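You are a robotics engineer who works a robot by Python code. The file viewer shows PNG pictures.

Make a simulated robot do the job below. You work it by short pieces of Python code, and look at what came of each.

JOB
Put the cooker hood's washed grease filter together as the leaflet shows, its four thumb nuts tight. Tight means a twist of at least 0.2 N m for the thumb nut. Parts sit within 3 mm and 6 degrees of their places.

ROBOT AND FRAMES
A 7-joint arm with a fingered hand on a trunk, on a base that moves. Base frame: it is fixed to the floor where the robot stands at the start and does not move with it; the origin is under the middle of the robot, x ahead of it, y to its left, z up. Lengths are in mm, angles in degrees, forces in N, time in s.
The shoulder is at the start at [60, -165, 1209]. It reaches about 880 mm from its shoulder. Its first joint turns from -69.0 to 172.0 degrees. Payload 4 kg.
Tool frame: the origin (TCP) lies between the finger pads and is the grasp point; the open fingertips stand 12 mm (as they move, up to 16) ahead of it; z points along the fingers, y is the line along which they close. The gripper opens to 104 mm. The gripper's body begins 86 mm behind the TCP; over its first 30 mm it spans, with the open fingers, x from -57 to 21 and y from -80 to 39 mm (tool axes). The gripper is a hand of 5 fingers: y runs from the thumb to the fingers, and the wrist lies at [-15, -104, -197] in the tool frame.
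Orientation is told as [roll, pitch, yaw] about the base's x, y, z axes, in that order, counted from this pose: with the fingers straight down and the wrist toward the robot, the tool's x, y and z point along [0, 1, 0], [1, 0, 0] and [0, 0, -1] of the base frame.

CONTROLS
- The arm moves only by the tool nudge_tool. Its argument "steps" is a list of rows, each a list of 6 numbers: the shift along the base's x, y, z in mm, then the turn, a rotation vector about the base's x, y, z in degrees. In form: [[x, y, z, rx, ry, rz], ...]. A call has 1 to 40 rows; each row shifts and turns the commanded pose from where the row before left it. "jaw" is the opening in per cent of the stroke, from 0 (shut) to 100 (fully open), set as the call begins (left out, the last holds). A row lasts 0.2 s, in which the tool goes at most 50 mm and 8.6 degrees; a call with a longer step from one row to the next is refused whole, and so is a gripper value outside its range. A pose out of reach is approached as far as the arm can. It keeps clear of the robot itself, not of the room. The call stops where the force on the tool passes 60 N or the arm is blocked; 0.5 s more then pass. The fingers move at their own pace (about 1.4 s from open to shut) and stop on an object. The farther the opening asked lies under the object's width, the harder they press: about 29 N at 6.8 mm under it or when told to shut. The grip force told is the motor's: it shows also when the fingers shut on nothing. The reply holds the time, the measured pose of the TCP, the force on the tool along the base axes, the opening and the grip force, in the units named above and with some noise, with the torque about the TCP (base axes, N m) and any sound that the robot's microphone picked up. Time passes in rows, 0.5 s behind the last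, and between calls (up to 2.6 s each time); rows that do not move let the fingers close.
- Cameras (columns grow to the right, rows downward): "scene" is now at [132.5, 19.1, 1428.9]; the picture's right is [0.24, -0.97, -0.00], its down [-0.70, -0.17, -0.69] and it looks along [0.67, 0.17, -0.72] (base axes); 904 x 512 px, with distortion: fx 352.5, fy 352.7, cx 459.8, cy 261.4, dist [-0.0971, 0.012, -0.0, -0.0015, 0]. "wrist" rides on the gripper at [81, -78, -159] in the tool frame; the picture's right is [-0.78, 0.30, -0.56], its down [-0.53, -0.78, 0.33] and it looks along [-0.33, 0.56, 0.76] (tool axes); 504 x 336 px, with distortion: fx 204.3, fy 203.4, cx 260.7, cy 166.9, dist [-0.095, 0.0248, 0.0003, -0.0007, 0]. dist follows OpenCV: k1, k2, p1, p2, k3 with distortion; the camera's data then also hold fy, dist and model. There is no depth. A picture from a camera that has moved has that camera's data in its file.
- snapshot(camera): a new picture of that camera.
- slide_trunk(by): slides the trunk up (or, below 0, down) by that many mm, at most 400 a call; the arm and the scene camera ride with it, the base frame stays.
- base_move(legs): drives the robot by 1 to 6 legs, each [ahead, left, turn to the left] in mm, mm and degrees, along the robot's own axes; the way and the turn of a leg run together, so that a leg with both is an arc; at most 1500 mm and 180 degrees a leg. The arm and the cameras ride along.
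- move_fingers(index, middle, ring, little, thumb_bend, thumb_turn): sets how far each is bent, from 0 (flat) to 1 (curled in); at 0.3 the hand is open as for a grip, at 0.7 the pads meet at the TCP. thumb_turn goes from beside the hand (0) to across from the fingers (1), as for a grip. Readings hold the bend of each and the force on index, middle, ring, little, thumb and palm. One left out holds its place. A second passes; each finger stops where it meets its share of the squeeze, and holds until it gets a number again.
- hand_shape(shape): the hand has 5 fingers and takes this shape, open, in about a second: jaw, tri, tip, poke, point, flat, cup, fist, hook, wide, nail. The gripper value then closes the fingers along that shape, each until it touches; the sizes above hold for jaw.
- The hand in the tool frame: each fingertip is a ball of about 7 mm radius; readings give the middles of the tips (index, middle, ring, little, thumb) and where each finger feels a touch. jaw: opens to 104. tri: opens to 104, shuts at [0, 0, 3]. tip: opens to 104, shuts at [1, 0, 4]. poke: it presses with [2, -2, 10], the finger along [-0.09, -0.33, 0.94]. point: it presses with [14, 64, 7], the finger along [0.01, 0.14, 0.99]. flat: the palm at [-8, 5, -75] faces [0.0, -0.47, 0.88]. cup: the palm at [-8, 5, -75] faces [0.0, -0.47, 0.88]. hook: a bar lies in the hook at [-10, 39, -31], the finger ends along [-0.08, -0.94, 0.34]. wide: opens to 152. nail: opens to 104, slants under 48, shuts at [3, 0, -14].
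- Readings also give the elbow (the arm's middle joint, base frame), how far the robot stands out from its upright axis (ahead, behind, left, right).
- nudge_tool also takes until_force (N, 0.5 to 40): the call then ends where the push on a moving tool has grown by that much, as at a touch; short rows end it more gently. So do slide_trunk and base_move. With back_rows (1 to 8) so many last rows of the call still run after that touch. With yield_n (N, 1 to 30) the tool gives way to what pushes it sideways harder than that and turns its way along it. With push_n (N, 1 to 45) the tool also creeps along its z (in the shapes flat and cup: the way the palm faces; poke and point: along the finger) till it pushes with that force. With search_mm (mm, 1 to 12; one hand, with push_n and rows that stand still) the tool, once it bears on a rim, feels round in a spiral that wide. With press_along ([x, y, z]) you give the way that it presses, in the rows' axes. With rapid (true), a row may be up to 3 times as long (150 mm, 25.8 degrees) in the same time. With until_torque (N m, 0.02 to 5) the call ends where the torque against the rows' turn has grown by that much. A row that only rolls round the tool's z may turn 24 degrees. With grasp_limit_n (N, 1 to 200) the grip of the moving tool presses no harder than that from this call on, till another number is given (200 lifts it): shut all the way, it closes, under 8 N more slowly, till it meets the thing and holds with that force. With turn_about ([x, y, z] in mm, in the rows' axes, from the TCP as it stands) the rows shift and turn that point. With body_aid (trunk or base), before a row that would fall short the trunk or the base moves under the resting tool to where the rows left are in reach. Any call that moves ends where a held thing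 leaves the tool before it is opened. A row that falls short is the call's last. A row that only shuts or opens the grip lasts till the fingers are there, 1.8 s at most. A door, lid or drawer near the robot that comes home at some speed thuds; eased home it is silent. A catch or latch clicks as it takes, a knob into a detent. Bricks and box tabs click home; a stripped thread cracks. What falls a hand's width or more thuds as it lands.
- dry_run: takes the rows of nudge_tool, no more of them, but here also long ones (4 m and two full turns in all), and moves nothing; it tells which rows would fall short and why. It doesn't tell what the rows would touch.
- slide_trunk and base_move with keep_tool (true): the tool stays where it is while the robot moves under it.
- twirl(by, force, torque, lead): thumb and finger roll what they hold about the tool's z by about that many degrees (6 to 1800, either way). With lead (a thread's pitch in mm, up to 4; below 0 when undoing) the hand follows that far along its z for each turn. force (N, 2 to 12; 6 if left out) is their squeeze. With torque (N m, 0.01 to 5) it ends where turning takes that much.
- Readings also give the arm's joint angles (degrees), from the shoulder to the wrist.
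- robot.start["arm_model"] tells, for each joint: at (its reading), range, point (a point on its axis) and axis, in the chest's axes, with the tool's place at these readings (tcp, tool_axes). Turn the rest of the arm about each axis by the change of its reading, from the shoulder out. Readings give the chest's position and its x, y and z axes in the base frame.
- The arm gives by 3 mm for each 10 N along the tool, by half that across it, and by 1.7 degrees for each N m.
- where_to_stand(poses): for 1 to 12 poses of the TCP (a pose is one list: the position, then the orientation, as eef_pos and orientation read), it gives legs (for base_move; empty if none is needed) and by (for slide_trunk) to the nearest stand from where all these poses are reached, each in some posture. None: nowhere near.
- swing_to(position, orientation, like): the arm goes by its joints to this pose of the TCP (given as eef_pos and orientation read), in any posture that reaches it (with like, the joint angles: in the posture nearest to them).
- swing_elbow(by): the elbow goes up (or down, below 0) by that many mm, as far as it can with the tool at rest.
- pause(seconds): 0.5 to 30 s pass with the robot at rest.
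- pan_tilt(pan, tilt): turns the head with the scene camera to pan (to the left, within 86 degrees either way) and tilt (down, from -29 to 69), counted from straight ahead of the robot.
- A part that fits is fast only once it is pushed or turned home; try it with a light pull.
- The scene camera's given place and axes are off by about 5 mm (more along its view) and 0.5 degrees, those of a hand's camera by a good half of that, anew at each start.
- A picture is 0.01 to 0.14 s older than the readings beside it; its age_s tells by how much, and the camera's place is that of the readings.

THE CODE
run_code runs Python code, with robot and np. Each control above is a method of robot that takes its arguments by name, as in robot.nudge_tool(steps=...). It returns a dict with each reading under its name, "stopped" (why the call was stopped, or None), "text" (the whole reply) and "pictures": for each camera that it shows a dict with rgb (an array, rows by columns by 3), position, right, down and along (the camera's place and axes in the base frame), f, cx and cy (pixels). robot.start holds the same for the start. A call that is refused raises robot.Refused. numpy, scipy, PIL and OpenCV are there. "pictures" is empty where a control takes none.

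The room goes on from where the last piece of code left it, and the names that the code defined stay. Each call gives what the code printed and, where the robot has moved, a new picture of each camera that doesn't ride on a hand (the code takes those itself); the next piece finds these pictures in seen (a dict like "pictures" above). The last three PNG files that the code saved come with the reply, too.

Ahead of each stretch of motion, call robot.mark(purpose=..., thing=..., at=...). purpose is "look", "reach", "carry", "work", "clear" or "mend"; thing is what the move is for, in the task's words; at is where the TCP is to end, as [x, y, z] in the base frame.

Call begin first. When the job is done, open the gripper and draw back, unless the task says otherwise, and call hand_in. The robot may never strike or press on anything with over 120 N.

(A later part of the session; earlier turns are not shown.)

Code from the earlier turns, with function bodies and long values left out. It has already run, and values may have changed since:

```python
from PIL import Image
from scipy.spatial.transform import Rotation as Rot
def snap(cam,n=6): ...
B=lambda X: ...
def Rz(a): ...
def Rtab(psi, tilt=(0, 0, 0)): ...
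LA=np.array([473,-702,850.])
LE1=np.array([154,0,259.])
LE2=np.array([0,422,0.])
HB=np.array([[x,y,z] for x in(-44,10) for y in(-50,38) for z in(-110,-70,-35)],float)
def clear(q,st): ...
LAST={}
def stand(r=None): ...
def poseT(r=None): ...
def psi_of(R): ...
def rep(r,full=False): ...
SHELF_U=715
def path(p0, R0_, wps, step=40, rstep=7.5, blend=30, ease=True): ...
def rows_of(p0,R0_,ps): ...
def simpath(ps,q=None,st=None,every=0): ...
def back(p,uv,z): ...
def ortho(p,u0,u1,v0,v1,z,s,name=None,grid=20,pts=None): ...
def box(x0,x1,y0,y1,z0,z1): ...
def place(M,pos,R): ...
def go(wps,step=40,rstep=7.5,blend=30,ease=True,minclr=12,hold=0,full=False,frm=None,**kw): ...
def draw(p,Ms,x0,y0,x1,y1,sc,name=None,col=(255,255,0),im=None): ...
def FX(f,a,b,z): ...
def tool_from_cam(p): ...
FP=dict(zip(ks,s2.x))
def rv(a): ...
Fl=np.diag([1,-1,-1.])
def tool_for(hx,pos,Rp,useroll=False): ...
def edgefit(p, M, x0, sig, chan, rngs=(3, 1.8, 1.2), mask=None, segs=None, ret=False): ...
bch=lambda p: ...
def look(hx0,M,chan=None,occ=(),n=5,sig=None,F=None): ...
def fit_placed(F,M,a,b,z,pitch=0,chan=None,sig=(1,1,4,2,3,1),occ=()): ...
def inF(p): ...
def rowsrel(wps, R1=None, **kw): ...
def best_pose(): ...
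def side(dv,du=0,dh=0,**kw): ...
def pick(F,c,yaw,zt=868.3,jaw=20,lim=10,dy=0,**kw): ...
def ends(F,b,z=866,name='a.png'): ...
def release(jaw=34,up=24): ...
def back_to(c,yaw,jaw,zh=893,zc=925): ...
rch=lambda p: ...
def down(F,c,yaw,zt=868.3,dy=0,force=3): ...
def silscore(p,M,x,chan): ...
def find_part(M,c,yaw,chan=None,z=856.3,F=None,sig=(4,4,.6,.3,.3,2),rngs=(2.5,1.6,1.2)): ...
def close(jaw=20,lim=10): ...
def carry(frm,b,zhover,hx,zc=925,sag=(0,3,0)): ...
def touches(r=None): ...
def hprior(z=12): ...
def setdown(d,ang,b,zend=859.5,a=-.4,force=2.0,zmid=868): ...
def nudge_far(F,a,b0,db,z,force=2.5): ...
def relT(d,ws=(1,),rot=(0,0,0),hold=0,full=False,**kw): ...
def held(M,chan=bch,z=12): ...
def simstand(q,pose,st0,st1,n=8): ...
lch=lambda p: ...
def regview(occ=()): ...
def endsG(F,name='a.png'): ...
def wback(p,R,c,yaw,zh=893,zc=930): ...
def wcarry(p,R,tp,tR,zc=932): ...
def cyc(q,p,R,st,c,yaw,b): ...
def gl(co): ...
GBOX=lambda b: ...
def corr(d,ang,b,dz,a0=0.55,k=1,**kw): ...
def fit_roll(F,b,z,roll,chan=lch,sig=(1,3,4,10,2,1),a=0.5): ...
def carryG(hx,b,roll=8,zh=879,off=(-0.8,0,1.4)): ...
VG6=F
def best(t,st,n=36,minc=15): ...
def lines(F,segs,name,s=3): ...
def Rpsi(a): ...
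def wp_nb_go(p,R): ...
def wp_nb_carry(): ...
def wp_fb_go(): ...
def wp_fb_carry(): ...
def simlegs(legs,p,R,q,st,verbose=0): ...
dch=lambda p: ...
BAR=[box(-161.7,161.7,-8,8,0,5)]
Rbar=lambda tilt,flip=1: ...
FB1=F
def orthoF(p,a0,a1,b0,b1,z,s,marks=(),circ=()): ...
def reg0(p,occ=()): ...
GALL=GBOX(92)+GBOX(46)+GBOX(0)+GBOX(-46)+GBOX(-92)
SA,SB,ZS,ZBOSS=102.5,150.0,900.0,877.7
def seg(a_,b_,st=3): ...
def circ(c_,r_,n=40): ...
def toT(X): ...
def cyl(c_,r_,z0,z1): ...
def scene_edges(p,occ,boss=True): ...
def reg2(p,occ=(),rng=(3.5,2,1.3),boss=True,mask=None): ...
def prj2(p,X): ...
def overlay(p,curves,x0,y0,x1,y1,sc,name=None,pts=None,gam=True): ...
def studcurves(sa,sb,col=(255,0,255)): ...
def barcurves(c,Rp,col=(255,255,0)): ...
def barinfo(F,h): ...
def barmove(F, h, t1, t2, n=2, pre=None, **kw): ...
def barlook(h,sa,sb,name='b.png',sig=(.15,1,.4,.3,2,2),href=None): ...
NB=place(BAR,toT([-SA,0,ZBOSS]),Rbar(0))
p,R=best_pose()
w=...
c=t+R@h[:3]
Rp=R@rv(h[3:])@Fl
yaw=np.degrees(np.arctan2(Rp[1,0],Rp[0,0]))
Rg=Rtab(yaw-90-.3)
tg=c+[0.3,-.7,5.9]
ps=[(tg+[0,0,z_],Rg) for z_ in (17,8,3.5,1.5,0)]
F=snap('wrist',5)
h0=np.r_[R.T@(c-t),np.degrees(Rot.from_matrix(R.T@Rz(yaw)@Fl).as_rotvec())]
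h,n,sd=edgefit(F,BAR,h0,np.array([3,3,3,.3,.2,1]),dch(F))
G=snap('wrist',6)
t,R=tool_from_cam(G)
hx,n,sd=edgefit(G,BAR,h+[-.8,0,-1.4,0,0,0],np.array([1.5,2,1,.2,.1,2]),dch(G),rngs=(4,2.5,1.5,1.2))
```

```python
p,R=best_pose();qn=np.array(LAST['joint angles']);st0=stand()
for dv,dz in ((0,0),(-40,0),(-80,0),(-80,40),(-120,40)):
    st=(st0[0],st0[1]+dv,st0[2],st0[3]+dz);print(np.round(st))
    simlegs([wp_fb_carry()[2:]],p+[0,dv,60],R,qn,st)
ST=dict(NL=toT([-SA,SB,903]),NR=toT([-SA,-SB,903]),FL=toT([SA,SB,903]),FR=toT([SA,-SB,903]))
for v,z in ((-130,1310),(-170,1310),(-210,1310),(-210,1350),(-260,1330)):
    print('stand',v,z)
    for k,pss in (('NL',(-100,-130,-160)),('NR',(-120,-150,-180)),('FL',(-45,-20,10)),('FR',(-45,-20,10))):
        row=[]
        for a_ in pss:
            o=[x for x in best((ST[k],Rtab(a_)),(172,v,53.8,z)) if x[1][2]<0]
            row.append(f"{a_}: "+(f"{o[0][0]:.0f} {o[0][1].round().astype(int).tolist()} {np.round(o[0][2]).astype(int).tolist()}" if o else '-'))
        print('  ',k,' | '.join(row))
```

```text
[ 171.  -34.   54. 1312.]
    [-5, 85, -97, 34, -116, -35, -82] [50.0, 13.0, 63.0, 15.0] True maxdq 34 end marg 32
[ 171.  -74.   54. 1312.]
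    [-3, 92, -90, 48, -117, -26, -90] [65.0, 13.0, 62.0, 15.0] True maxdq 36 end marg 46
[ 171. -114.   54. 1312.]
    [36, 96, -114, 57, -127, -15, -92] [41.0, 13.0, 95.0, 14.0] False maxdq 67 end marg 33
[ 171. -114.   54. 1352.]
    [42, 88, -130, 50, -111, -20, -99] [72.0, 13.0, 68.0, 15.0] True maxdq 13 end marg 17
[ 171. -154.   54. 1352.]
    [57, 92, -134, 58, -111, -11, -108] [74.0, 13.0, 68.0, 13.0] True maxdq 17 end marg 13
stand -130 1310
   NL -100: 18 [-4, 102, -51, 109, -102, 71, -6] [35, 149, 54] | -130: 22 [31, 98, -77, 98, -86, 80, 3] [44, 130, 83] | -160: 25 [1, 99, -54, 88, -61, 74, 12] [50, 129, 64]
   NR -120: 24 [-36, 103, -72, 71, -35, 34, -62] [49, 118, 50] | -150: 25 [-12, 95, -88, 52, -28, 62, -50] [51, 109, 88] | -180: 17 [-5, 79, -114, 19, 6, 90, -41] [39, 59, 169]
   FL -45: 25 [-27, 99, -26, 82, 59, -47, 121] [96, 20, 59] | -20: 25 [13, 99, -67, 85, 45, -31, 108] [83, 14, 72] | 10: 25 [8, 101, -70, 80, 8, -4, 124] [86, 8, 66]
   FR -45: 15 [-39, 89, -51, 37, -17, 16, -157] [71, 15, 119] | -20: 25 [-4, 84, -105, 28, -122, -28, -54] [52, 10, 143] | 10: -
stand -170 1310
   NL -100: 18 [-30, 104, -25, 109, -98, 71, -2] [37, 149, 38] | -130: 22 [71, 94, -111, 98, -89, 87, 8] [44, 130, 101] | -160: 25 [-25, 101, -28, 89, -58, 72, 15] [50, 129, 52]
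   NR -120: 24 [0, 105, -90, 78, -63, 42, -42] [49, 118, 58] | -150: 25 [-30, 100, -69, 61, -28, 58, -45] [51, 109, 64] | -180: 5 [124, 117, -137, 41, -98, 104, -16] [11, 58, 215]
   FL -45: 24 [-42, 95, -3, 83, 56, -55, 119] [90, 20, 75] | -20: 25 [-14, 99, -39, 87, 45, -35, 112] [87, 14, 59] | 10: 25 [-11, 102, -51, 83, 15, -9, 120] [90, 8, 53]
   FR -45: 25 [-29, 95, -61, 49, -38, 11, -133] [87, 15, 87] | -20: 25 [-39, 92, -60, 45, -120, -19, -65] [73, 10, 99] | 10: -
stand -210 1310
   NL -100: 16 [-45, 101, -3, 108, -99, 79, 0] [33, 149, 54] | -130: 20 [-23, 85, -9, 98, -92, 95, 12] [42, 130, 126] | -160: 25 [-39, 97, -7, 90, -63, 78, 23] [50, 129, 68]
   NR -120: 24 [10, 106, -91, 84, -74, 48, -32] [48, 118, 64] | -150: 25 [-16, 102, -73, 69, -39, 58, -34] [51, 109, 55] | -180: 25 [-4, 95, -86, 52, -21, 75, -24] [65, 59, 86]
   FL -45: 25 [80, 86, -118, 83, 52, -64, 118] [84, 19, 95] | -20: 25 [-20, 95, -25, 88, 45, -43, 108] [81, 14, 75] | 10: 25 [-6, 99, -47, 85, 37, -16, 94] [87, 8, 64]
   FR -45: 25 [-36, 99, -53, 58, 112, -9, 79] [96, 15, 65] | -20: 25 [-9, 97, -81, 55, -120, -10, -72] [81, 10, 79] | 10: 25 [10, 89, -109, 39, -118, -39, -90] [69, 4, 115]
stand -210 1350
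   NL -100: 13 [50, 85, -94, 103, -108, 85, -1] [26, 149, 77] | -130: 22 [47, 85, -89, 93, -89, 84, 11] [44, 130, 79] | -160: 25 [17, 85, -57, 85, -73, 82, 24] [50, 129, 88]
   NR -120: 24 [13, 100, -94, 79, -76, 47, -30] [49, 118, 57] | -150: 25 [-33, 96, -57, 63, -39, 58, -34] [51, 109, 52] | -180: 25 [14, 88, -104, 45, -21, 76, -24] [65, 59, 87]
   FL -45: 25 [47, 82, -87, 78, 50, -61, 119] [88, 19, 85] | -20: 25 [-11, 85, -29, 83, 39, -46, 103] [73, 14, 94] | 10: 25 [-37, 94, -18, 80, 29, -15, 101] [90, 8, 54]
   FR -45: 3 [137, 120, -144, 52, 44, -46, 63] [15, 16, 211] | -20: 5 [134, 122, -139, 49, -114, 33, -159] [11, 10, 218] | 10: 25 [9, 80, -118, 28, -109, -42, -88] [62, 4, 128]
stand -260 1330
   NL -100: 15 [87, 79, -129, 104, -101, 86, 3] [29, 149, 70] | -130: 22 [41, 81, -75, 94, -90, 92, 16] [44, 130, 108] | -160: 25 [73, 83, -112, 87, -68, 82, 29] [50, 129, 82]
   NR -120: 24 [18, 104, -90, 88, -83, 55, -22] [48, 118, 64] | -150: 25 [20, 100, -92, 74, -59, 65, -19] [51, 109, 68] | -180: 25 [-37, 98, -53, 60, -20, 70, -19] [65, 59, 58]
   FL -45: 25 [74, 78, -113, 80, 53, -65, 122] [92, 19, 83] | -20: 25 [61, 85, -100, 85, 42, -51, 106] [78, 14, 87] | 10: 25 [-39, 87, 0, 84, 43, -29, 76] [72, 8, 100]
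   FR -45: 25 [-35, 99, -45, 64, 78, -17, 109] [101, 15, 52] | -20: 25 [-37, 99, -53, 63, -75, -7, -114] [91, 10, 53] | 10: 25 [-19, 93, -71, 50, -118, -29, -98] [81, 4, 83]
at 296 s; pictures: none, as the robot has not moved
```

```python
tp,tR=tool_for(hx*[1,1,1,0,0,1],FX(FP,SA,0,913),Rbar(1.2,-1));print(tp,psi_of(tR),tR[:,2]);tp=tp+[0,3,0]
w=[(p+[1,0,24],R),([610,240,930],R),([850,-50,934],tR),([tp[0]-8,tp[1]+80,934],tR),(tp,tR)]
simlegs([w,[(tp+[0,-3,-28],tR)]],p,R,qn,st0,1)
```

```text
[ 902.42892595 -458.48908392  919.42909711] 1.0765705299219768 [ 0.00030236 -0.02094024 -0.99978068]
       [570.0, 285.0, 884.0] -1 [65, 35, -99, 103, -144, 97, -49] [245.0, 274.0, 194.0, 18.0] True
       [587.0, 266.0, 908.0] -1 [67, 40, -99, 108, -143, 98, -50] [231.0, 260.0, 175.0, 17.0] True
       [608.0, 243.0, 926.0] -1 [69, 46, -98, 112, -143, 97, -52] [212.0, 248.0, 156.0, 18.0] True
       [631.0, 215.0, 930.0] -1 [69, 52, -99, 115, -144, 94, -55] [190.0, 242.0, 144.0, 20.0] True
       [654.0, 187.0, 931.0] -1 [69, 58, -100, 117, -145, 91, -57] [167.0, 239.0, 133.0, 19.0] True
       [678.0, 158.0, 931.0] 0 [69, 64, -101, 118, -146, 87, -60] [148.0, 238.0, 123.0, 18.0] True
       [702.0, 129.0, 932.0] 0 [69, 70, -101, 118, -147, 82, -63] [134.0, 214.0, 114.0, 17.0] True
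       [725.0, 101.0, 932.0] 0 [69, 75, -102, 117, -148, 77, -67] [126.0, 191.0, 107.0, 16.0] True
       [749.0, 72.0, 932.0] 0 [69, 80, -102, 116, -148, 72, -70] [124.0, 167.0, 101.0, 16.0] True
       [772.0, 44.0, 933.0] 0 [69, 85, -102, 114, -148, 67, -74] [125.0, 143.0, 98.0, 16.0] True
       [796.0, 15.0, 933.0] 1 [69, 88, -103, 111, -147, 61, -78] [119.0, 119.0, 97.0, 17.0] True
       [820.0, -13.0, 933.0] 1 [69, 91, -103, 108, -145, 56, -83] [114.0, 96.0, 97.0, 19.0] True
       [843.0, -42.0, 934.0] 1 [69, 94, -103, 104, -143, 50, -88] [108.0, 72.0, 98.0, 21.0] True
       [854.0, -76.0, 934.0] 1 [68, 97, -103, 102, -142, 45, -91] [99.0, 62.0, 101.0, 22.0] True
       [859.0, -113.0, 934.0] 1 [67, 101, -104, 100, -141, 40, -93] [88.0, 57.0, 106.0, 23.0] True
       [864.0, -150.0, 934.0] 1 [66, 104, -105, 98, -139, 35, -97] [79.0, 52.0, 111.0, 25.0] True
       [869.0, -187.0, 934.0] 1 [65, 106, -106, 95, -137, 29, -100] [72.0, 47.0, 116.0, 27.0] True
       [874.0, -223.0, 934.0] 1 [63, 108, -107, 91, -133, 24, -105] [68.0, 42.0, 118.0, 31.0] True
       [879.0, -260.0, 934.0] 1 [59, 109, -107, 87, -127, 17, -110] [71.0, 37.0, 115.0, 37.0] True
       [884.0, -297.0, 934.0] 1 [51, 109, -106, 81, -116, 9, -119] [76.0, 32.0, 106.0, 38.0] True
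       [889.0, -333.0, 934.0] 1 [17, 106, -90, 75, -104, -7, -116] [90.0, 27.0, 70.0, 41.0] True
       [894.0, -370.0, 934.0] 1 [4, 104, -88, 68, -111, -16, -103] [93.0, 22.0, 62.0, 43.0] True
       [898.0, -406.0, 928.0] 1 [0, 100, -90, 59, -114, -23, -96] [90.0, 18.0, 69.0, 47.0] True
       [901.0, -443.0, 922.0] 1 [-4, 95, -94, 47, -116, -30, -89] [82.0, 14.0, 89.0, 45.0] True
       [902.0, -455.0, 919.0] 1 [-5, 92, -95, 42, -116, -33, -86] [77.0, 13.0, 100.0, 40.0] True
    [-5, 92, -95, 42, -116, -33, -86] [68.0, 13.0, 62.0, 16.0] True maxdq 35 end marg 40
       [902.0, -458.0, 891.0] 1 [-5, 87, -96, 36, -116, -34, -84] [55.0, 13.0, 129.0, 34.0] True
    [-5, 87, -96, 36, -116, -34, -84] [55.0, 13.0, 129.0, 34.0] True maxdq 7 end marg 34
at 296 s; pictures: none, as the robot has not moved
```

```python
robot.mark(purpose='carry',thing='second black bar',at=B(FX(FP,SA,0,890)).tolist())
go(w,step=30,blend=14,frm=(p,R))
GALL_=GALL;GALL=GALL_+NB
F,h,e1,e2=barlook(hx,1,1,sig=(.15,1,.4,.3,2.5,2.5))
c,Rp,_,_=barinfo(F,h)
overlay(F,studcurves(1,1)+studcurves(1,-1)+barcurves(c,Rp),20,70,370,336,4,'a.png',pts=F['regpts'])
```

```text
t303.4 P[897.1, -456.3, 917.5] psi1.6 z[0.009, -0.017, -1.0] F[-17.4, 6.1, 0.6] M[-0.17, -0.6, 0.17] gap8.2 gf16.0 ff[5.5, 29.2, 0.0, 0.0, 17.7, 0.0]
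   q[-4, 93, -96, 44, -113, -33, -89] E[608, -291, 1306] st[168.2, -37.7, 53.7, 1310.9] clr[73.0, 18.0, 101.0]
   touch: [[8.2, 5.2, 4.1], [-8.7, 44.7, -30.0], -, -, [1.2, -13.2, 2.5]] / joints allow a turn about the tool's z of: [30.0, -10.0]
reg2 [-0.25 -0.84 -1.32 -0.02 -0.01 -0.06] 263 0.29 tool in frame [ 98.06   1.15 915.63]
fit 98 0.54
h [ 1.38 -0.03  6.57 -0.04 -0.09  0.84] 
  seen hole (bottom) [ 98.48 152.39 906.25]  hidden hole [  97.64 -147.56  911.84]
h [ 1.38 -0.03  6.57 -0.04 -0.09  0.84] 
  seen hole (bottom) [ 98.48 152.39 906.25]  hidden hole [  97.64 -147.56  911.84]
at 303 s; pictures: scene, b.png, a.png
```

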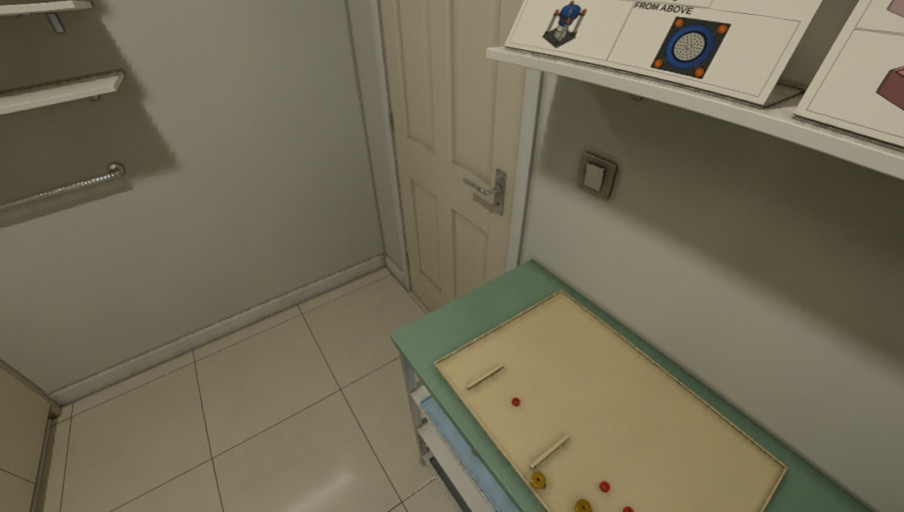

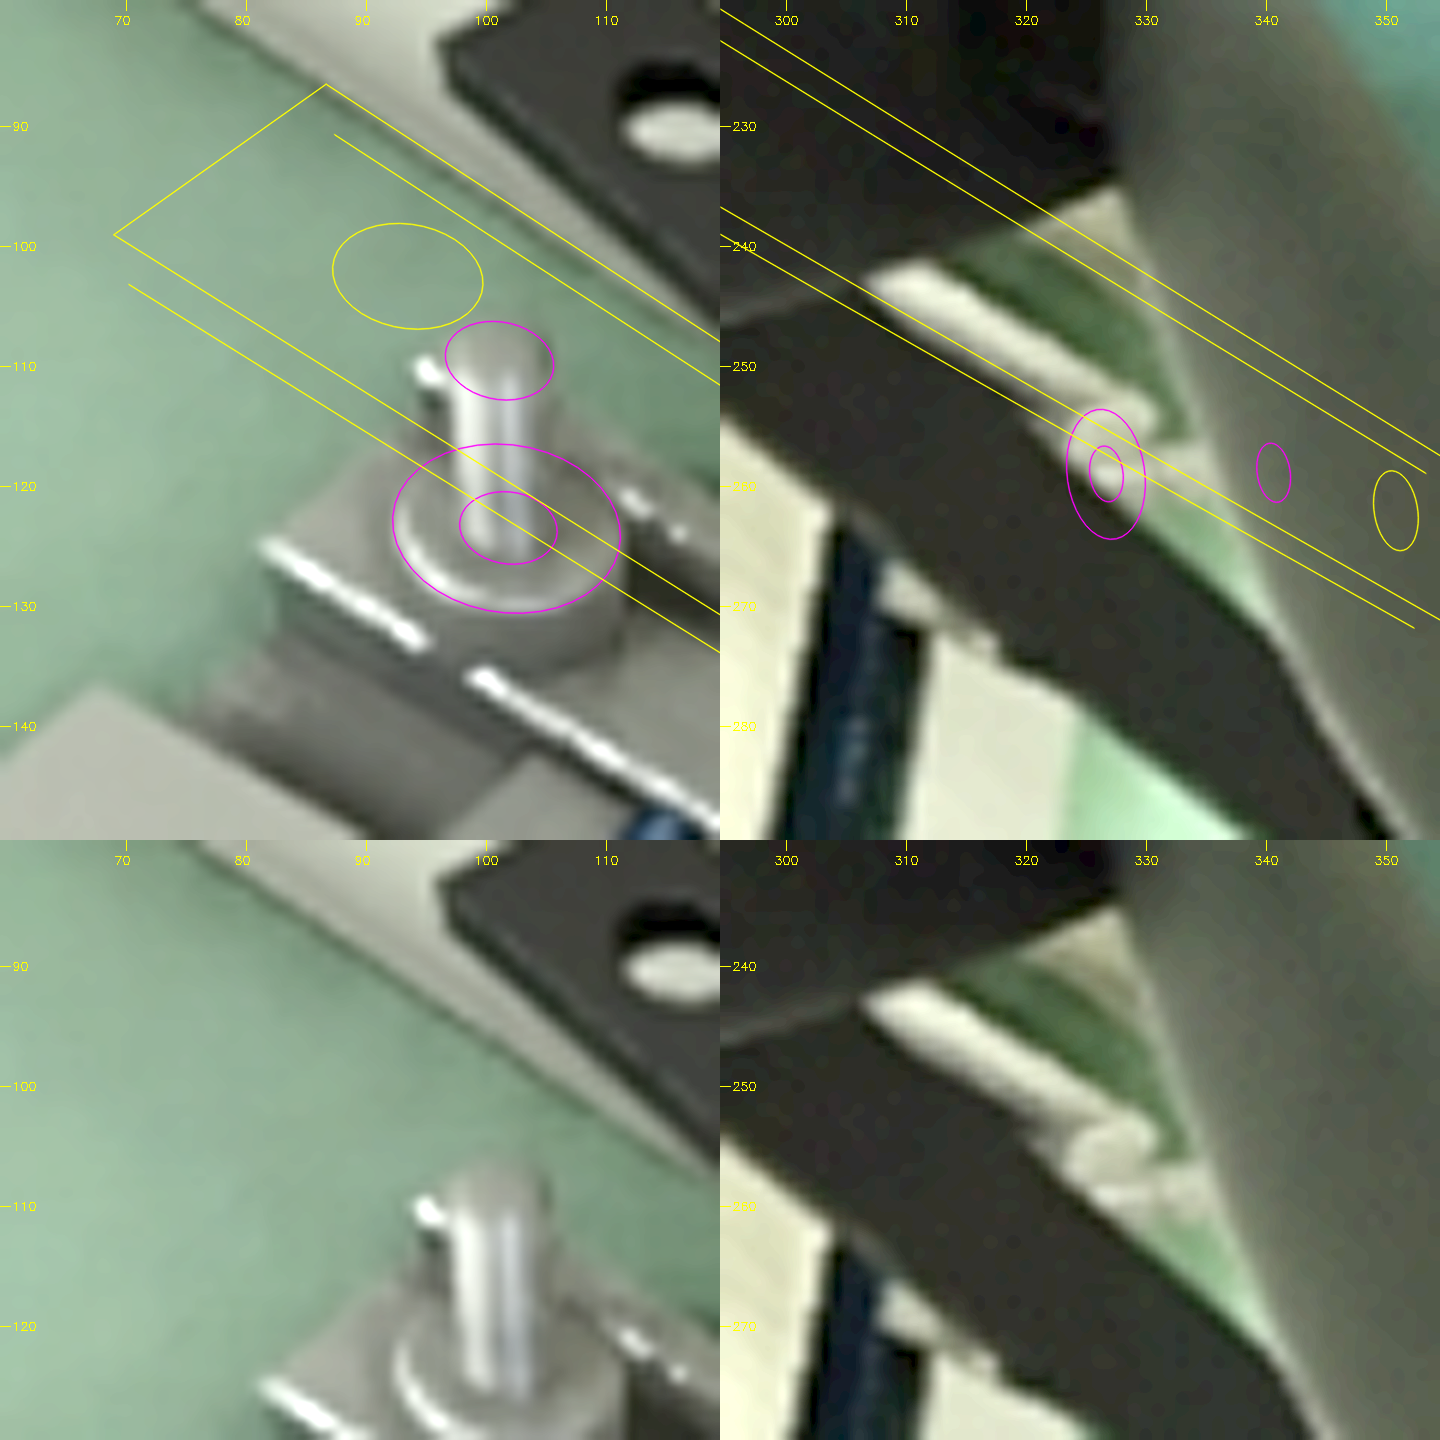

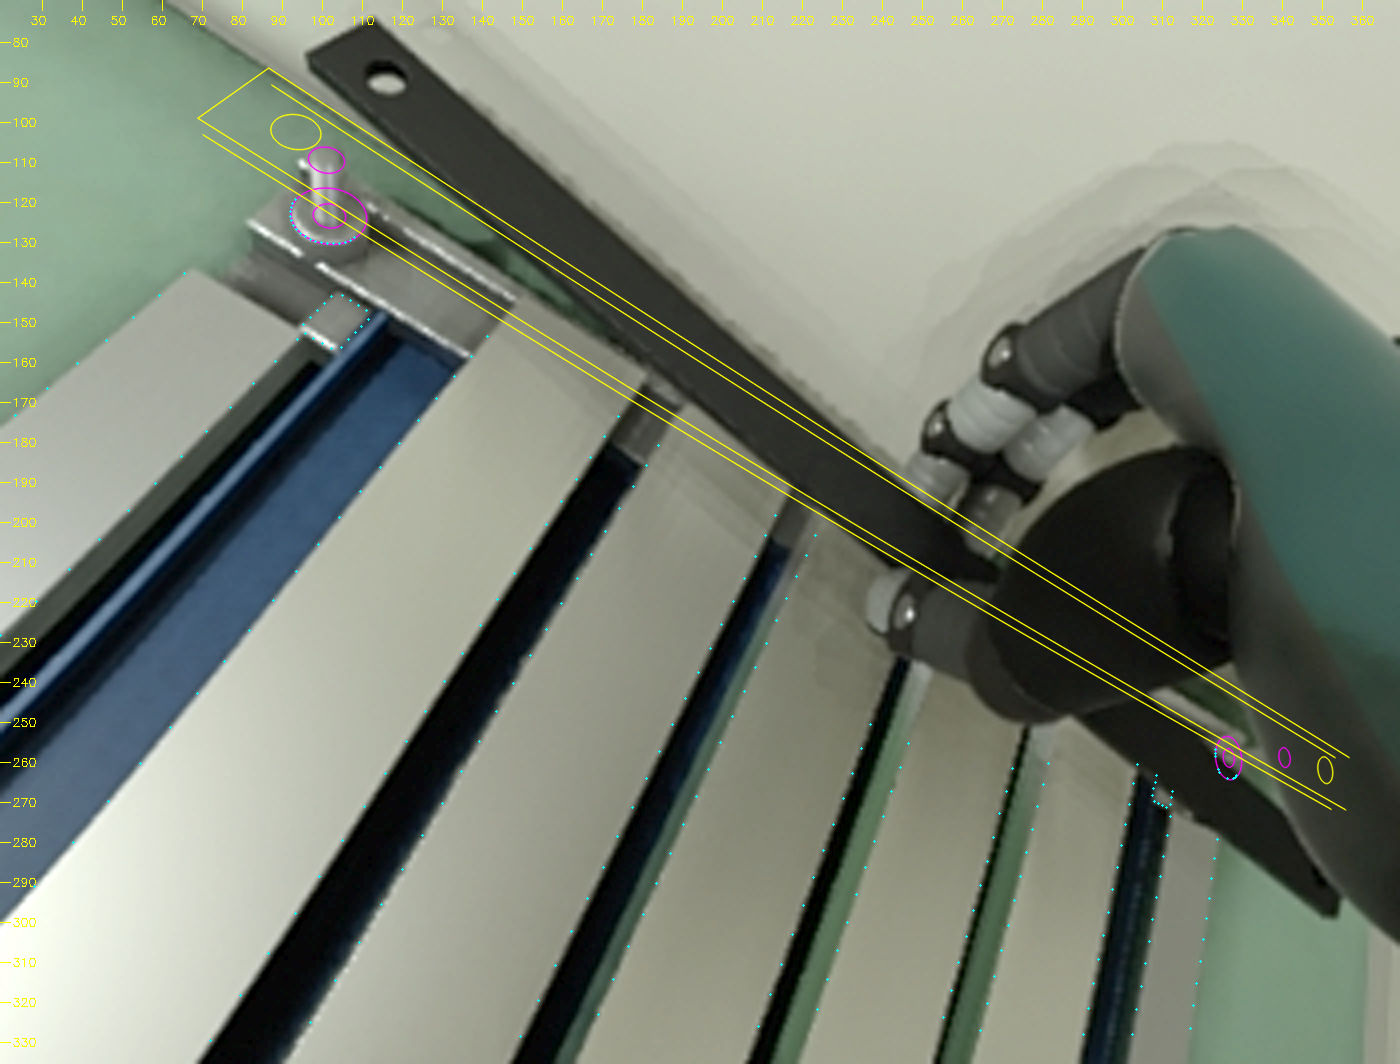

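```python
robot.mark(purpose='mend',thing='second black bar, knuckle at the wall',at=B(poseT()[0]+[-9,0,4]).tolist())
FW=F
relT([-9,0,4],ws=(.5,.5),hold=2,full=True)
F=snap('wrist',6);F['off']=np.zeros(3);reg2(F,place([box(-162,162,-14,14,0,5)],tool_from_cam(F)[0]-[0,0,6],Rbar(0,-1)))
overlay(F,[],0,0,504,336,3,'a.png')
print(back(FW,[(75,80),(120,108)],850).round(1))
```

```text
t304.5 P[894.3, -457.9, 923.0] psi1.2 z[0.002, -0.017, -1.0] F[-1.7, 1.3, -1.5] M[0.03, -0.0, -0.01] gap9.2 gf16.2 ff[7.5, 9.9, 0.0, 0.1, 15.5, 0.1]
   q[-4, 95, -97, 48, -111, -33, -91] E[611, -287, 1322] st[172.0, -40.4, 53.8, 1310.5] clr[82.0, 20.0, 87.0]
   mean force: [-2.68, -0.33, -1.82] / touch: [[9.6, 5.8, 3.6], [-8.8, 3.8, 2.7], -, -, [0.0, -11.4, 2.8]] / joints allow a turn about the tool's z of: [30.0, -20.0]
   tips[[8.1, 10.1, 4.1], [-10.5, 8.8, 3.7], [-24.6, -4.3, -65.6], [-36.8, -5.8, -70.1], [1.4, -15.6, 3.2]] bend[0.68, 0.69, 1.0, 1.0, 0.64, 1.0]
reg2 [-1.52 -0.78 -1.13  0.02  0.01 -0.04] 248 0.28 tool in frame [ 95.4   -0.21 921.5 ]
[[ 935.5 -249.3  850. ]
 [ 938.  -297.2  850. ]]
at 305 s; pictures: scene, a.png
```

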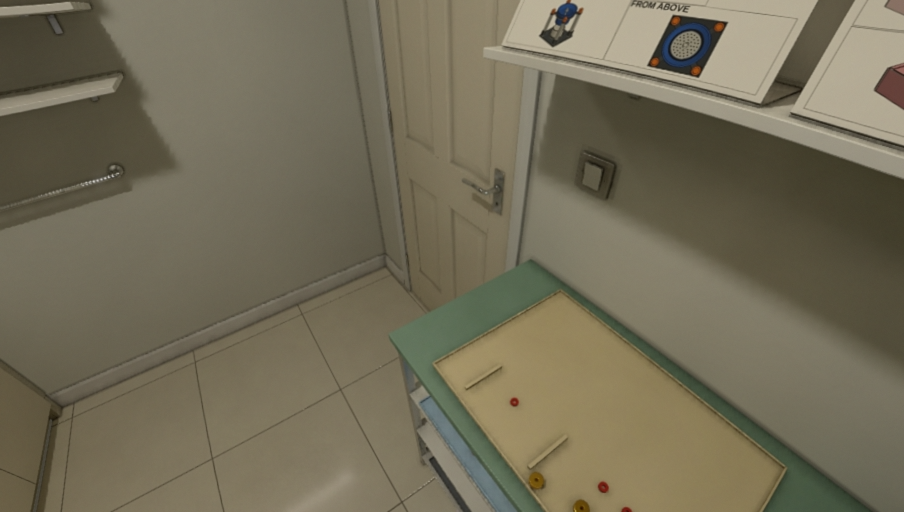

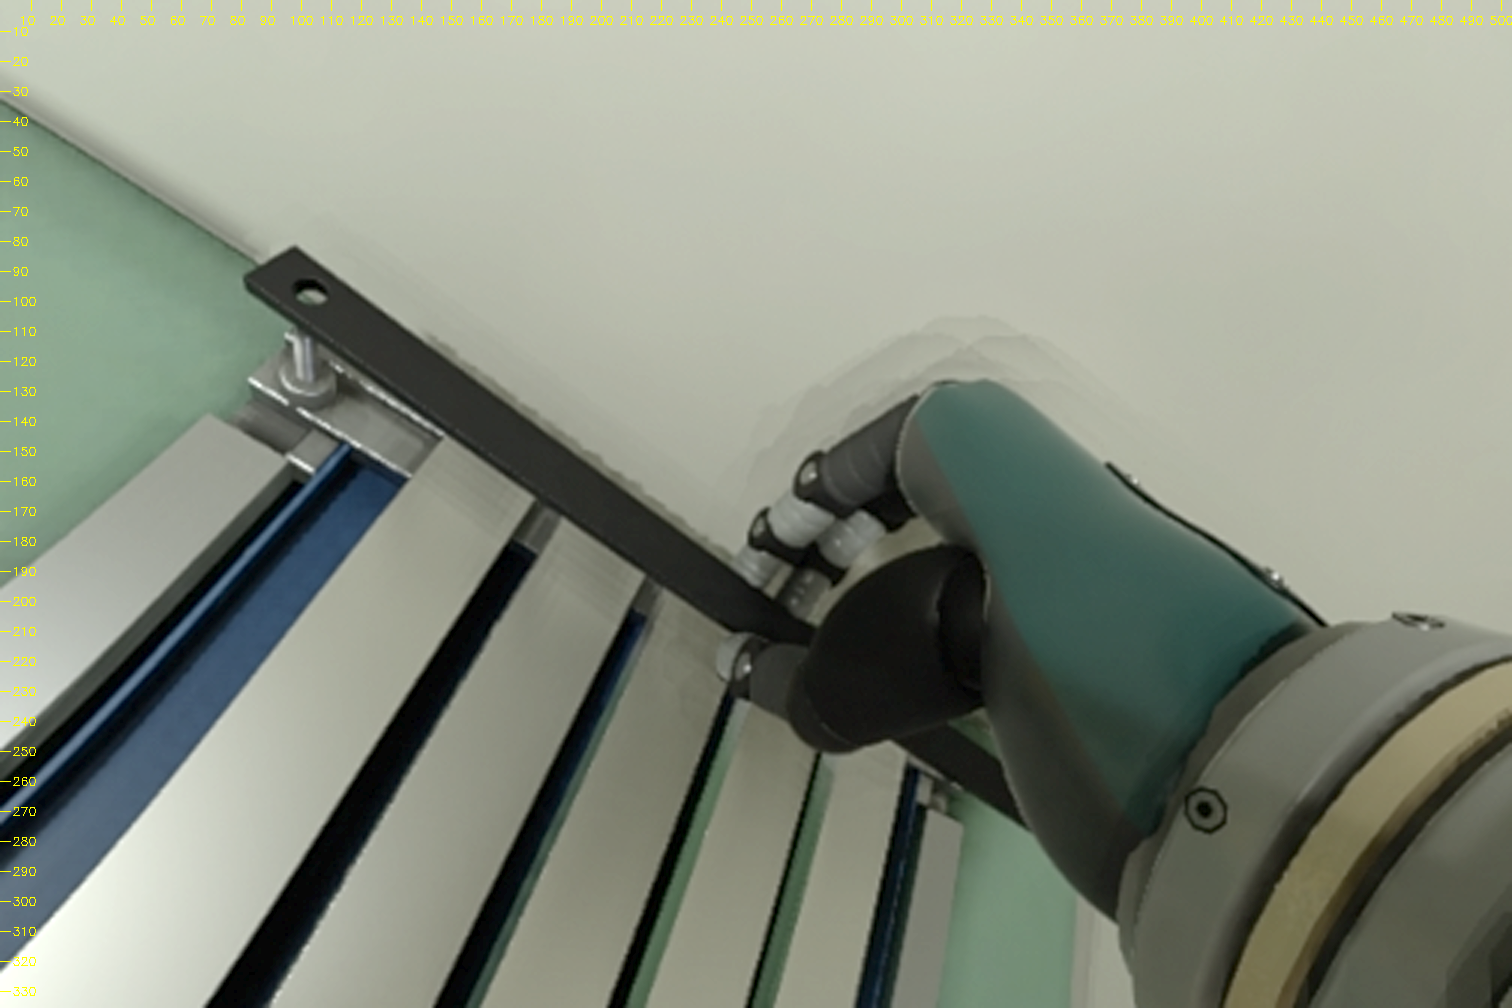

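```python
a=ortho(F,900,980,-330,-150,850,6,grid=10);Image.fromarray(a).save('a.png')
reg2(FB1,FB1['Mh']);ortho(FB1,630,720,-700,-480,853,6,'b.png',grid=10)
print(np.array(HB))
for nm,p_ in (('VG6',VG6),):
    ortho(p_,880,980,-800,-560,850,5,'c.png',grid=10)
```

```text
reg2 [ 1.21  0.43 -1.74  0.09  0.01 -0.12] 280 0.31 tool in frame [-101.8     1.58  918.91]
[[ -44.  -50. -110.]
 [ -44.  -50.  -70.]
 [ -44.  -50.  -35.]
 [ -44.   38. -110.]
 [ -44.   38.  -70.]
 [ -44.   38.  -35.]
 [  10.  -50. -110.]
 [  10.  -50.  -70.]
 [  10.  -50.  -35.]
 [  10.   38. -110.]
 [  10.   38.  -70.]
 [  10.   38.  -35.]]
at 305 s; pictures: a.png, b.png, c.png
```

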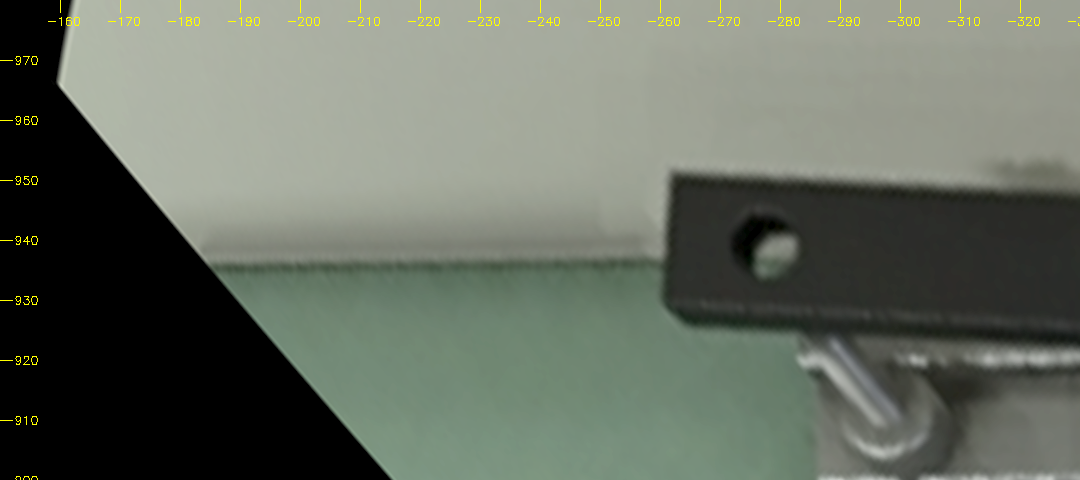

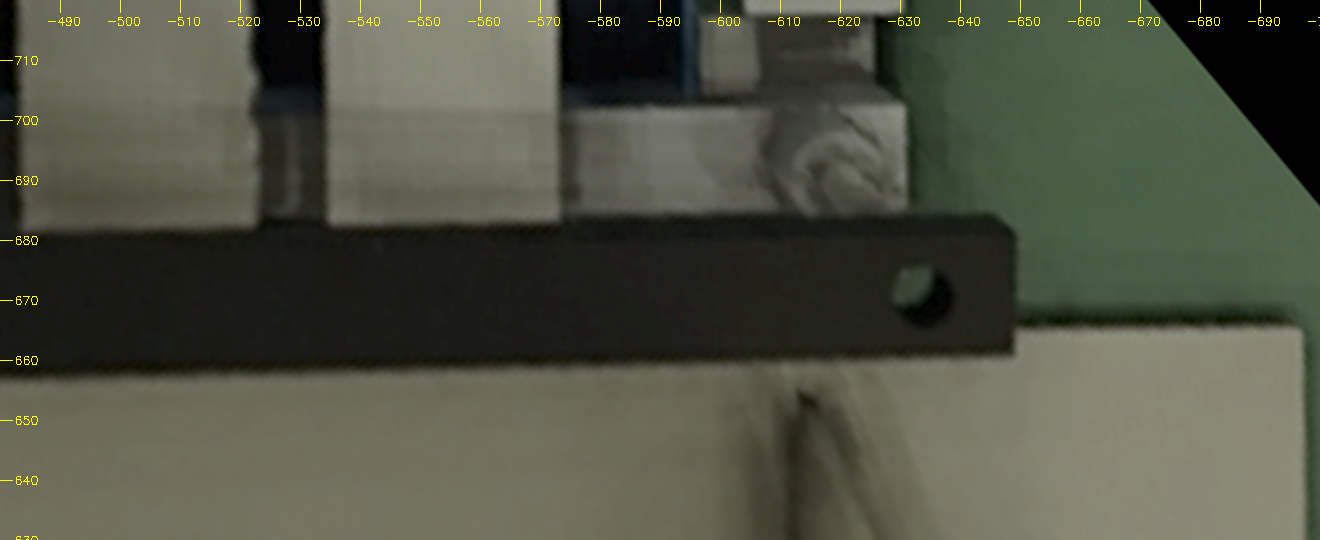

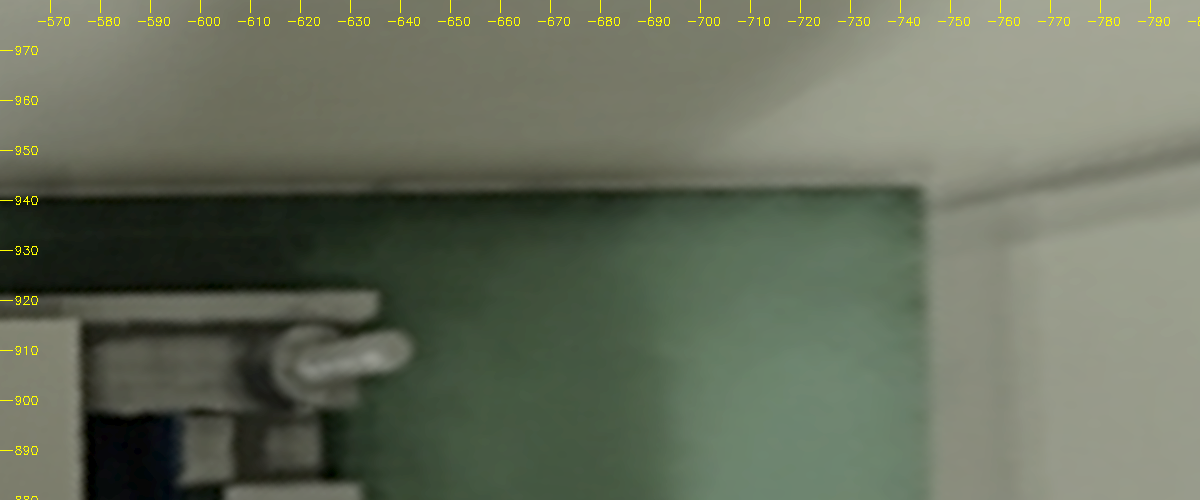

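```python
def obst(X):
    d=X-LA;a=np.clip(d@LE1/(LE1@LE1),0,1);b=np.clip(d@LE2/(LE2@LE2),0,1)
    dl=np.linalg.norm(d-a[:,None]*LE1-b[:,None]*LE2,axis=1)
    for gv in (-364,-618):
        g0=np.array([654.,gv,853]);g1=np.array([582.,gv,1055]);t_=np.clip((X-g0)@(g1-g0)/((g1-g0)@(g1-g0)),0,1);dl=np.minimum(dl,np.linalg.norm(X-g0-t_[:,None]*(g1-g0),axis=1))
    dwall=np.minimum(942.5-0.0125*(X[:,1]+458)-X[:,0],X[:,1]+755)
    ds=np.hypot(np.maximum(SHELF_U-X[:,0],0),np.maximum(np.abs(X[:,2]-1445)-20,0))
    return dl,dwall,ds
print(FP)
p,R=best_pose();qn=np.array(LAST['joint angles']);st0=stand();print(clear(qn,st0))
def tilt(a,psi=0.8): return rv([0,a,0])@Rtab(psi)
print('tilted',tilt(30)@[0,-104,-197])
for a_ in (30,36):
    print('18:',a_);simlegs([[([800,-459,925],tilt(a_*.5)),([722,-460,905],tilt(a_)),([716,-460,896],tilt(a_)),([690,-460,896],tilt(a_))]],p,R,qn,st0,1)
for sg in (-1,1):
    print('15:',sg);simlegs([[([820,-440,945],Rtab(sg*10)),([770,-440,945],Rtab(sg*60)),([765,-450,945],Rtab(sg*120)),([720,-460,915],Rtab(sg*179+.8)),([690,-460,896],Rtab(180.8))]],p,R,qn,st0,0)
```

```text
{'uc': np.float64(799.8479953320542), 'vc': np.float64(-458.73683553623846), 'yaw': np.float64(0.8272481545263949), 'p': np.float64(45.96365392203718), 'wb': np.float64(13.302419190673717), 'ba0': np.float64(98.40713070048555), 'ba1': np.float64(108.43926225284869), 'zb': np.float64(873.4116310386223), 'wr': np.float64(4.51640450307979), 'ra0': np.float64(82.23017846971175), 'ra1': np.float64(93.9951826763198), 'zr': np.float64(862.4018962800536), 'su': np.float64(102.63221414722945), 'sv': np.float64(148.71690114968618), 'zs': np.float64(900.2062622619335), 'zbo': np.float64(879.0815786766211), 's0': np.float64(140.34283840351696), 's1': np.float64(164.99448444200016), 'sa': np.float64(80.77362996693144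), 'zsb': np.float64(865.2963526072048), 'w0': np.float64(111.46479919454791), 'w1': np.float64(116.38401732332292), 'wv': np.float64(165.84911355728337), 'zw': np.float64(870.4233437053695), 'l1': np.float64(81.86369862801614), 'z1': np.float64(851.7463152476026), 'l2': np.float64(95.61834278076105), 'z2': np.float64(866.2825619808705)}
[82.12058763429266, -4.4634333803310255, 87.37572126291946]
tilted [  8.44213734  -1.45206676 222.60193579]
18: 30
       [879.0, -458.0, 923.0] 1 [-5, 96, -97, 50, -114, -33, -89] [81.0, 6.0, 82.0, 48.0] True
       [842.0, -458.0, 924.0] 1 [-7, 99, -97, 56, -118, -34, -86] [79.0, 33.0, 70.0, 46.0] True
       [806.0, -459.0, 924.0] 1 [-9, 102, -98, 61, -122, -36, -83] [73.0, 59.0, 63.0, 42.0] True
       [770.0, -459.0, 917.0] 1 [-12, 102, -97, 63, -128, -37, -78] [65.0, 84.0, 60.0, 36.0] True
       [734.0, -460.0, 908.0] 1 [-16, 101, -95, 64, -135, -39, -73] [55.0, 109.0, 61.0, 29.0] True
       [703.0, -460.0, 896.0] 1 [-15, 101, -97, 68, -133, -38, -76] [33.0, 138.0, 62.0, 31.0] True
       [690.0, -460.0, 896.0] 1 [-14, 102, -99, 71, -130, -37, -80] [22.0, 151.0, 60.0, 34.0] True
    [-14, 102, -99, 71, -130, -37, -80] [22.0, 6.0, 60.0, 29.0] True maxdq 7 end marg 34
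18: 36
       [881.0, -458.0, 923.0] 1 [-5, 96, -96, 50, -115, -33, -88] [82.0, 4.0, 83.0, 48.0] True
       [848.0, -458.0, 924.0] 1 [-7, 99, -96, 54, -122, -34, -82] [83.0, 26.0, 73.0, 42.0] True
       [815.0, -459.0, 925.0] 1 [-10, 101, -96, 57, -128, -36, -77] [83.0, 48.0, 65.0, 36.0] True
       [785.0, -459.0, 921.0] 1 [-13, 101, -94, 59, -134, -39, -72] [80.0, 68.0, 63.0, 30.0] True
       [757.0, -460.0, 914.0] 1 [-17, 100, -92, 59, -141, -41, -66] [75.0, 87.0, 64.0, 23.0] True
       [729.0, -460.0, 906.0] 1 [-20, 99, -90, 58, -148, -44, -61] [69.0, 106.0, 68.0, 16.0] True
       [702.0, -460.0, 896.0] 1 [-19, 99, -92, 63, -146, -42, -64] [48.0, 132.0, 67.0, 18.0] True
       [690.0, -460.0, 896.0] 1 [-19, 100, -94, 65, -143, -41, -67] [40.0, 143.0, 65.0, 21.0] True
    [-19, 100, -94, 65, -143, -41, -67] [40.0, 4.0, 63.0, 16.0] True maxdq 7 end marg 21
15: -1
    [-65, 96, -41, 50, -5, 74, -34] [30.0, 10.0, 4.0, 1.0] True maxdq 18 end marg 1
15: 1
    [7, 74, -123, 13, -164, -102, -171] [6.0, 9.0, 60.0, 0.0] False maxdq 51 end marg 0
at 305 s; pictures: none, as the robot has not moved
```

```python
t,R=tool_from_cam(F);off_=F['off'].copy();F['off']=np.zeros(3);t,R=tool_from_cam(F)
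res=[]
for yw in (3,4,5,6):
    for y_ in (-3,-2):
        h_,n,sd=edgefit(F,BAR,np.array([1.4,y_,6.5,0,0,yw]),np.array([.5,2,.4,1,2.5,3]),dch(F),rngs=(4,2.5,1.5,1.2));res.append((n,sd,h_))
for r_ in sorted(res,key=lambda r:-r[0])[:4]: print(r_[0],r_[1],r_[2].round(2))
h=max(res,key=lambda r:r[0])[2];F['off']=off_
c,Rp,e1,e2=barinfo(F,h)
overlay(F,barcurves(c,Rp),60,60,370,300,4,'a.png')
```

```text
297 0.17 [ 1.4  -1.74  6.55  0.21 -0.42  4.91]
296 0.17 [ 1.4  -1.73  6.56  0.2  -0.41  4.91]
296 0.17 [ 1.4  -1.74  6.54  0.21 -0.42  4.91]
296 0.17 [ 1.4  -1.73  6.56  0.2  -0.42  4.91]
h [ 1.4  -1.74  6.55  0.21 -0.42  4.91] 
  seen hole (bottom) [105.88 150.51 911.15]  hidden hole [  81.46 -148.4   918.7 ]
at 305 s; pictures: a.png
```

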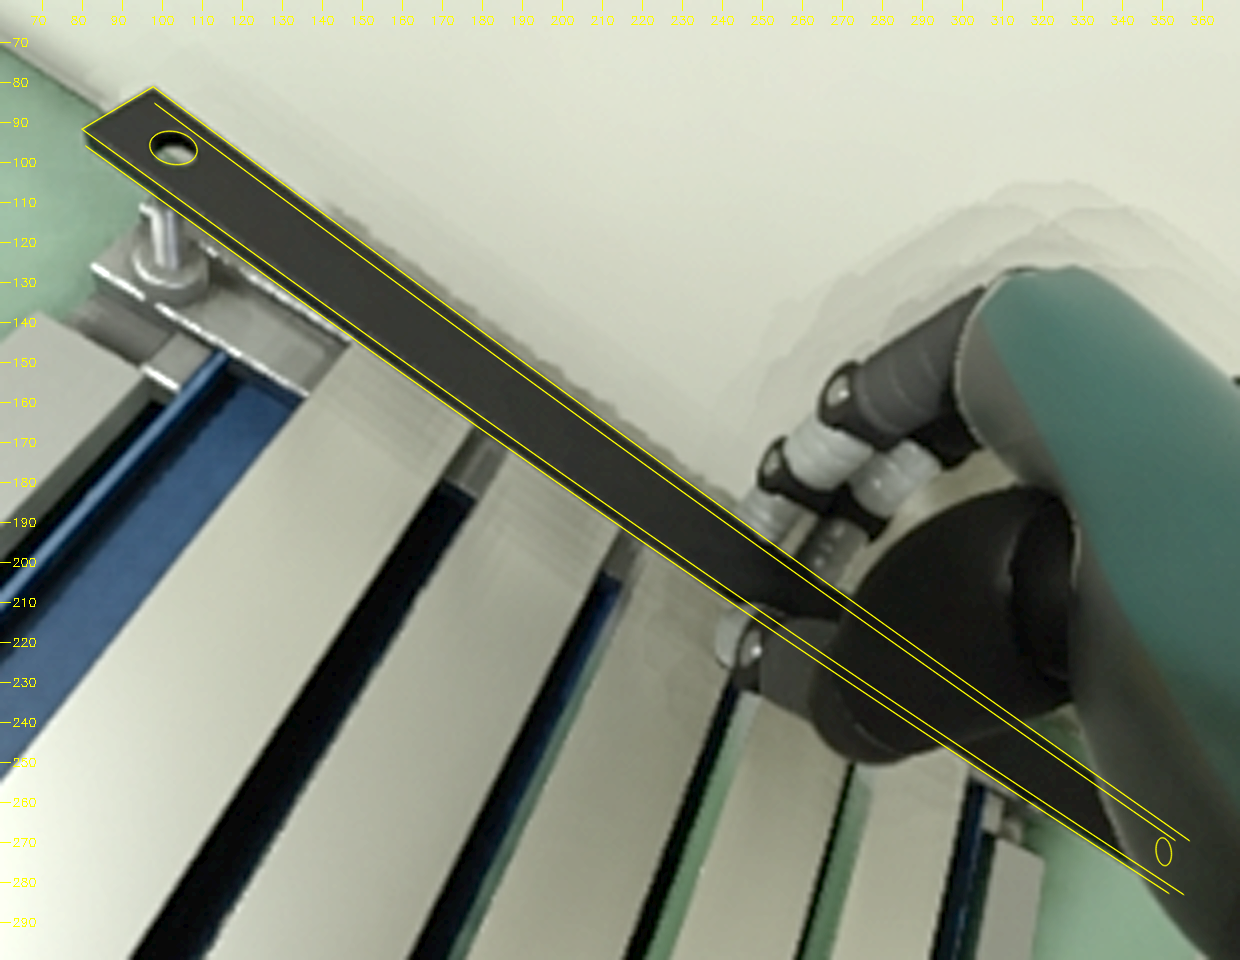

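```python
p,R=best_pose()
RbT=lambda a_:Rz(FP['yaw'])@rv([0,a_,0])@Rz(90)
tp,tR=tool_for(np.array([1.4,-1,6.5,0,0,1.5]),toT([-68,0,902]),RbT(33),useroll=True);print(inF(tp))
robot.mark(purpose='mend',thing='frame, to be drawn 18 mm away from the wall',at=B(toT([-107,0,897])).tolist())
w=[(p+[-22,0,3],R),([800,-459,925],tilt(16,2)),(tp,tR)]
ps=path(p,R,w,30,7.5,14);print(simpath(ps))
rep(robot.nudge_tool(steps=rows_of(p,R,ps)+[[0]*6]*2),True)
def barfit(hg,sig=(.3,1.5,.4,.5,2.5,3),yws=(0,)):
    F=snap('wrist',6);F['off']=np.zeros(3);res=[]
    for yw in yws:
        h_,n,sd=edgefit(F,BAR,np.array(hg)+[0,0,0,0,0,yw],np.array(sig),dch(F),rngs=(4,2.5,1.5,1.2));res.append((n,sd,h_))
    n,sd,h=max(res,key=lambda r:r[0]);print('fit',n,sd);t,R=tool_from_cam(F);F['Mh']=place(BAR,t+R@h[:3],R@rv(h[3:])@Fl);return F,h
F,h=barfit([1.4,-1,6.5,0,-.3,0],yws=(0,1,2,3,4))
reg2(F,F['Mh']);c,Rp,e1,e2=barinfo(F,h)
overlay(F,barcurves(c,Rp)+studcurves(-1,1)+studcurves(-1,-1),0,40,400,336,3,'a.png',pts=F['regpts'])
```

```text
[-63.59072773  -1.37334331 906.88694651]
(array([ -19.90106305,   98.92968218,  -90.08155644,   57.37617063, -145.83898499,  -44.08960165,  -63.25428727]), array([71.,  7., 63., 18.]), True)
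t307.2 P[734.5, -459.0, 906.7] psi2.7 z[-0.545, -0.01, -0.839] F[-0.7, 0.2, 0.0] M[0.03, -0.02, 0.0] gap9.8 gf16.0 ff[7.8, 7.9, 0.0, 0.0, 15.2, 0.1]
   q[-20, 100, -90, 59, -145, -44, -65] E[616, -276, 1346] st[171.8, -40.3, 53.8, 1310.5] clr[71.0, 102.0, 65.0]
   mean force: [0.02, 0.33, -0.79] / touch: [[8.8, 6.6, 3.5], [-7.9, 3.9, 3.4], -, -, [2.6, -10.7, 2.6]] / joints allow a turn about the tool's z of: [40.0, -30.0]
   tips[[7.5, 10.1, 3.0], [-7.6, 7.4, 4.7], [-24.6, -4.3, -65.6], [-36.8, -5.8, -70.1], [1.5, -16.6, 2.9]] bend[0.69, 0.7, 1.0, 1.0, 0.64, 1.0]
fit 249 0.2
reg2 [ 1.52 -1.11 -2.89  0.03 -0.03 -0.1 ] 404 0.34 tool in frame [-65.55   1.06 905.  ]
h [ 1.47 -1.93  6.55  0.04  1.24  5.77] 
  seen hole (bottom) [-59.91 152.04 897.21]  hidden hole [ -81.64 -147.1   903.95]
at 307 s; pictures: scene, a.png
```

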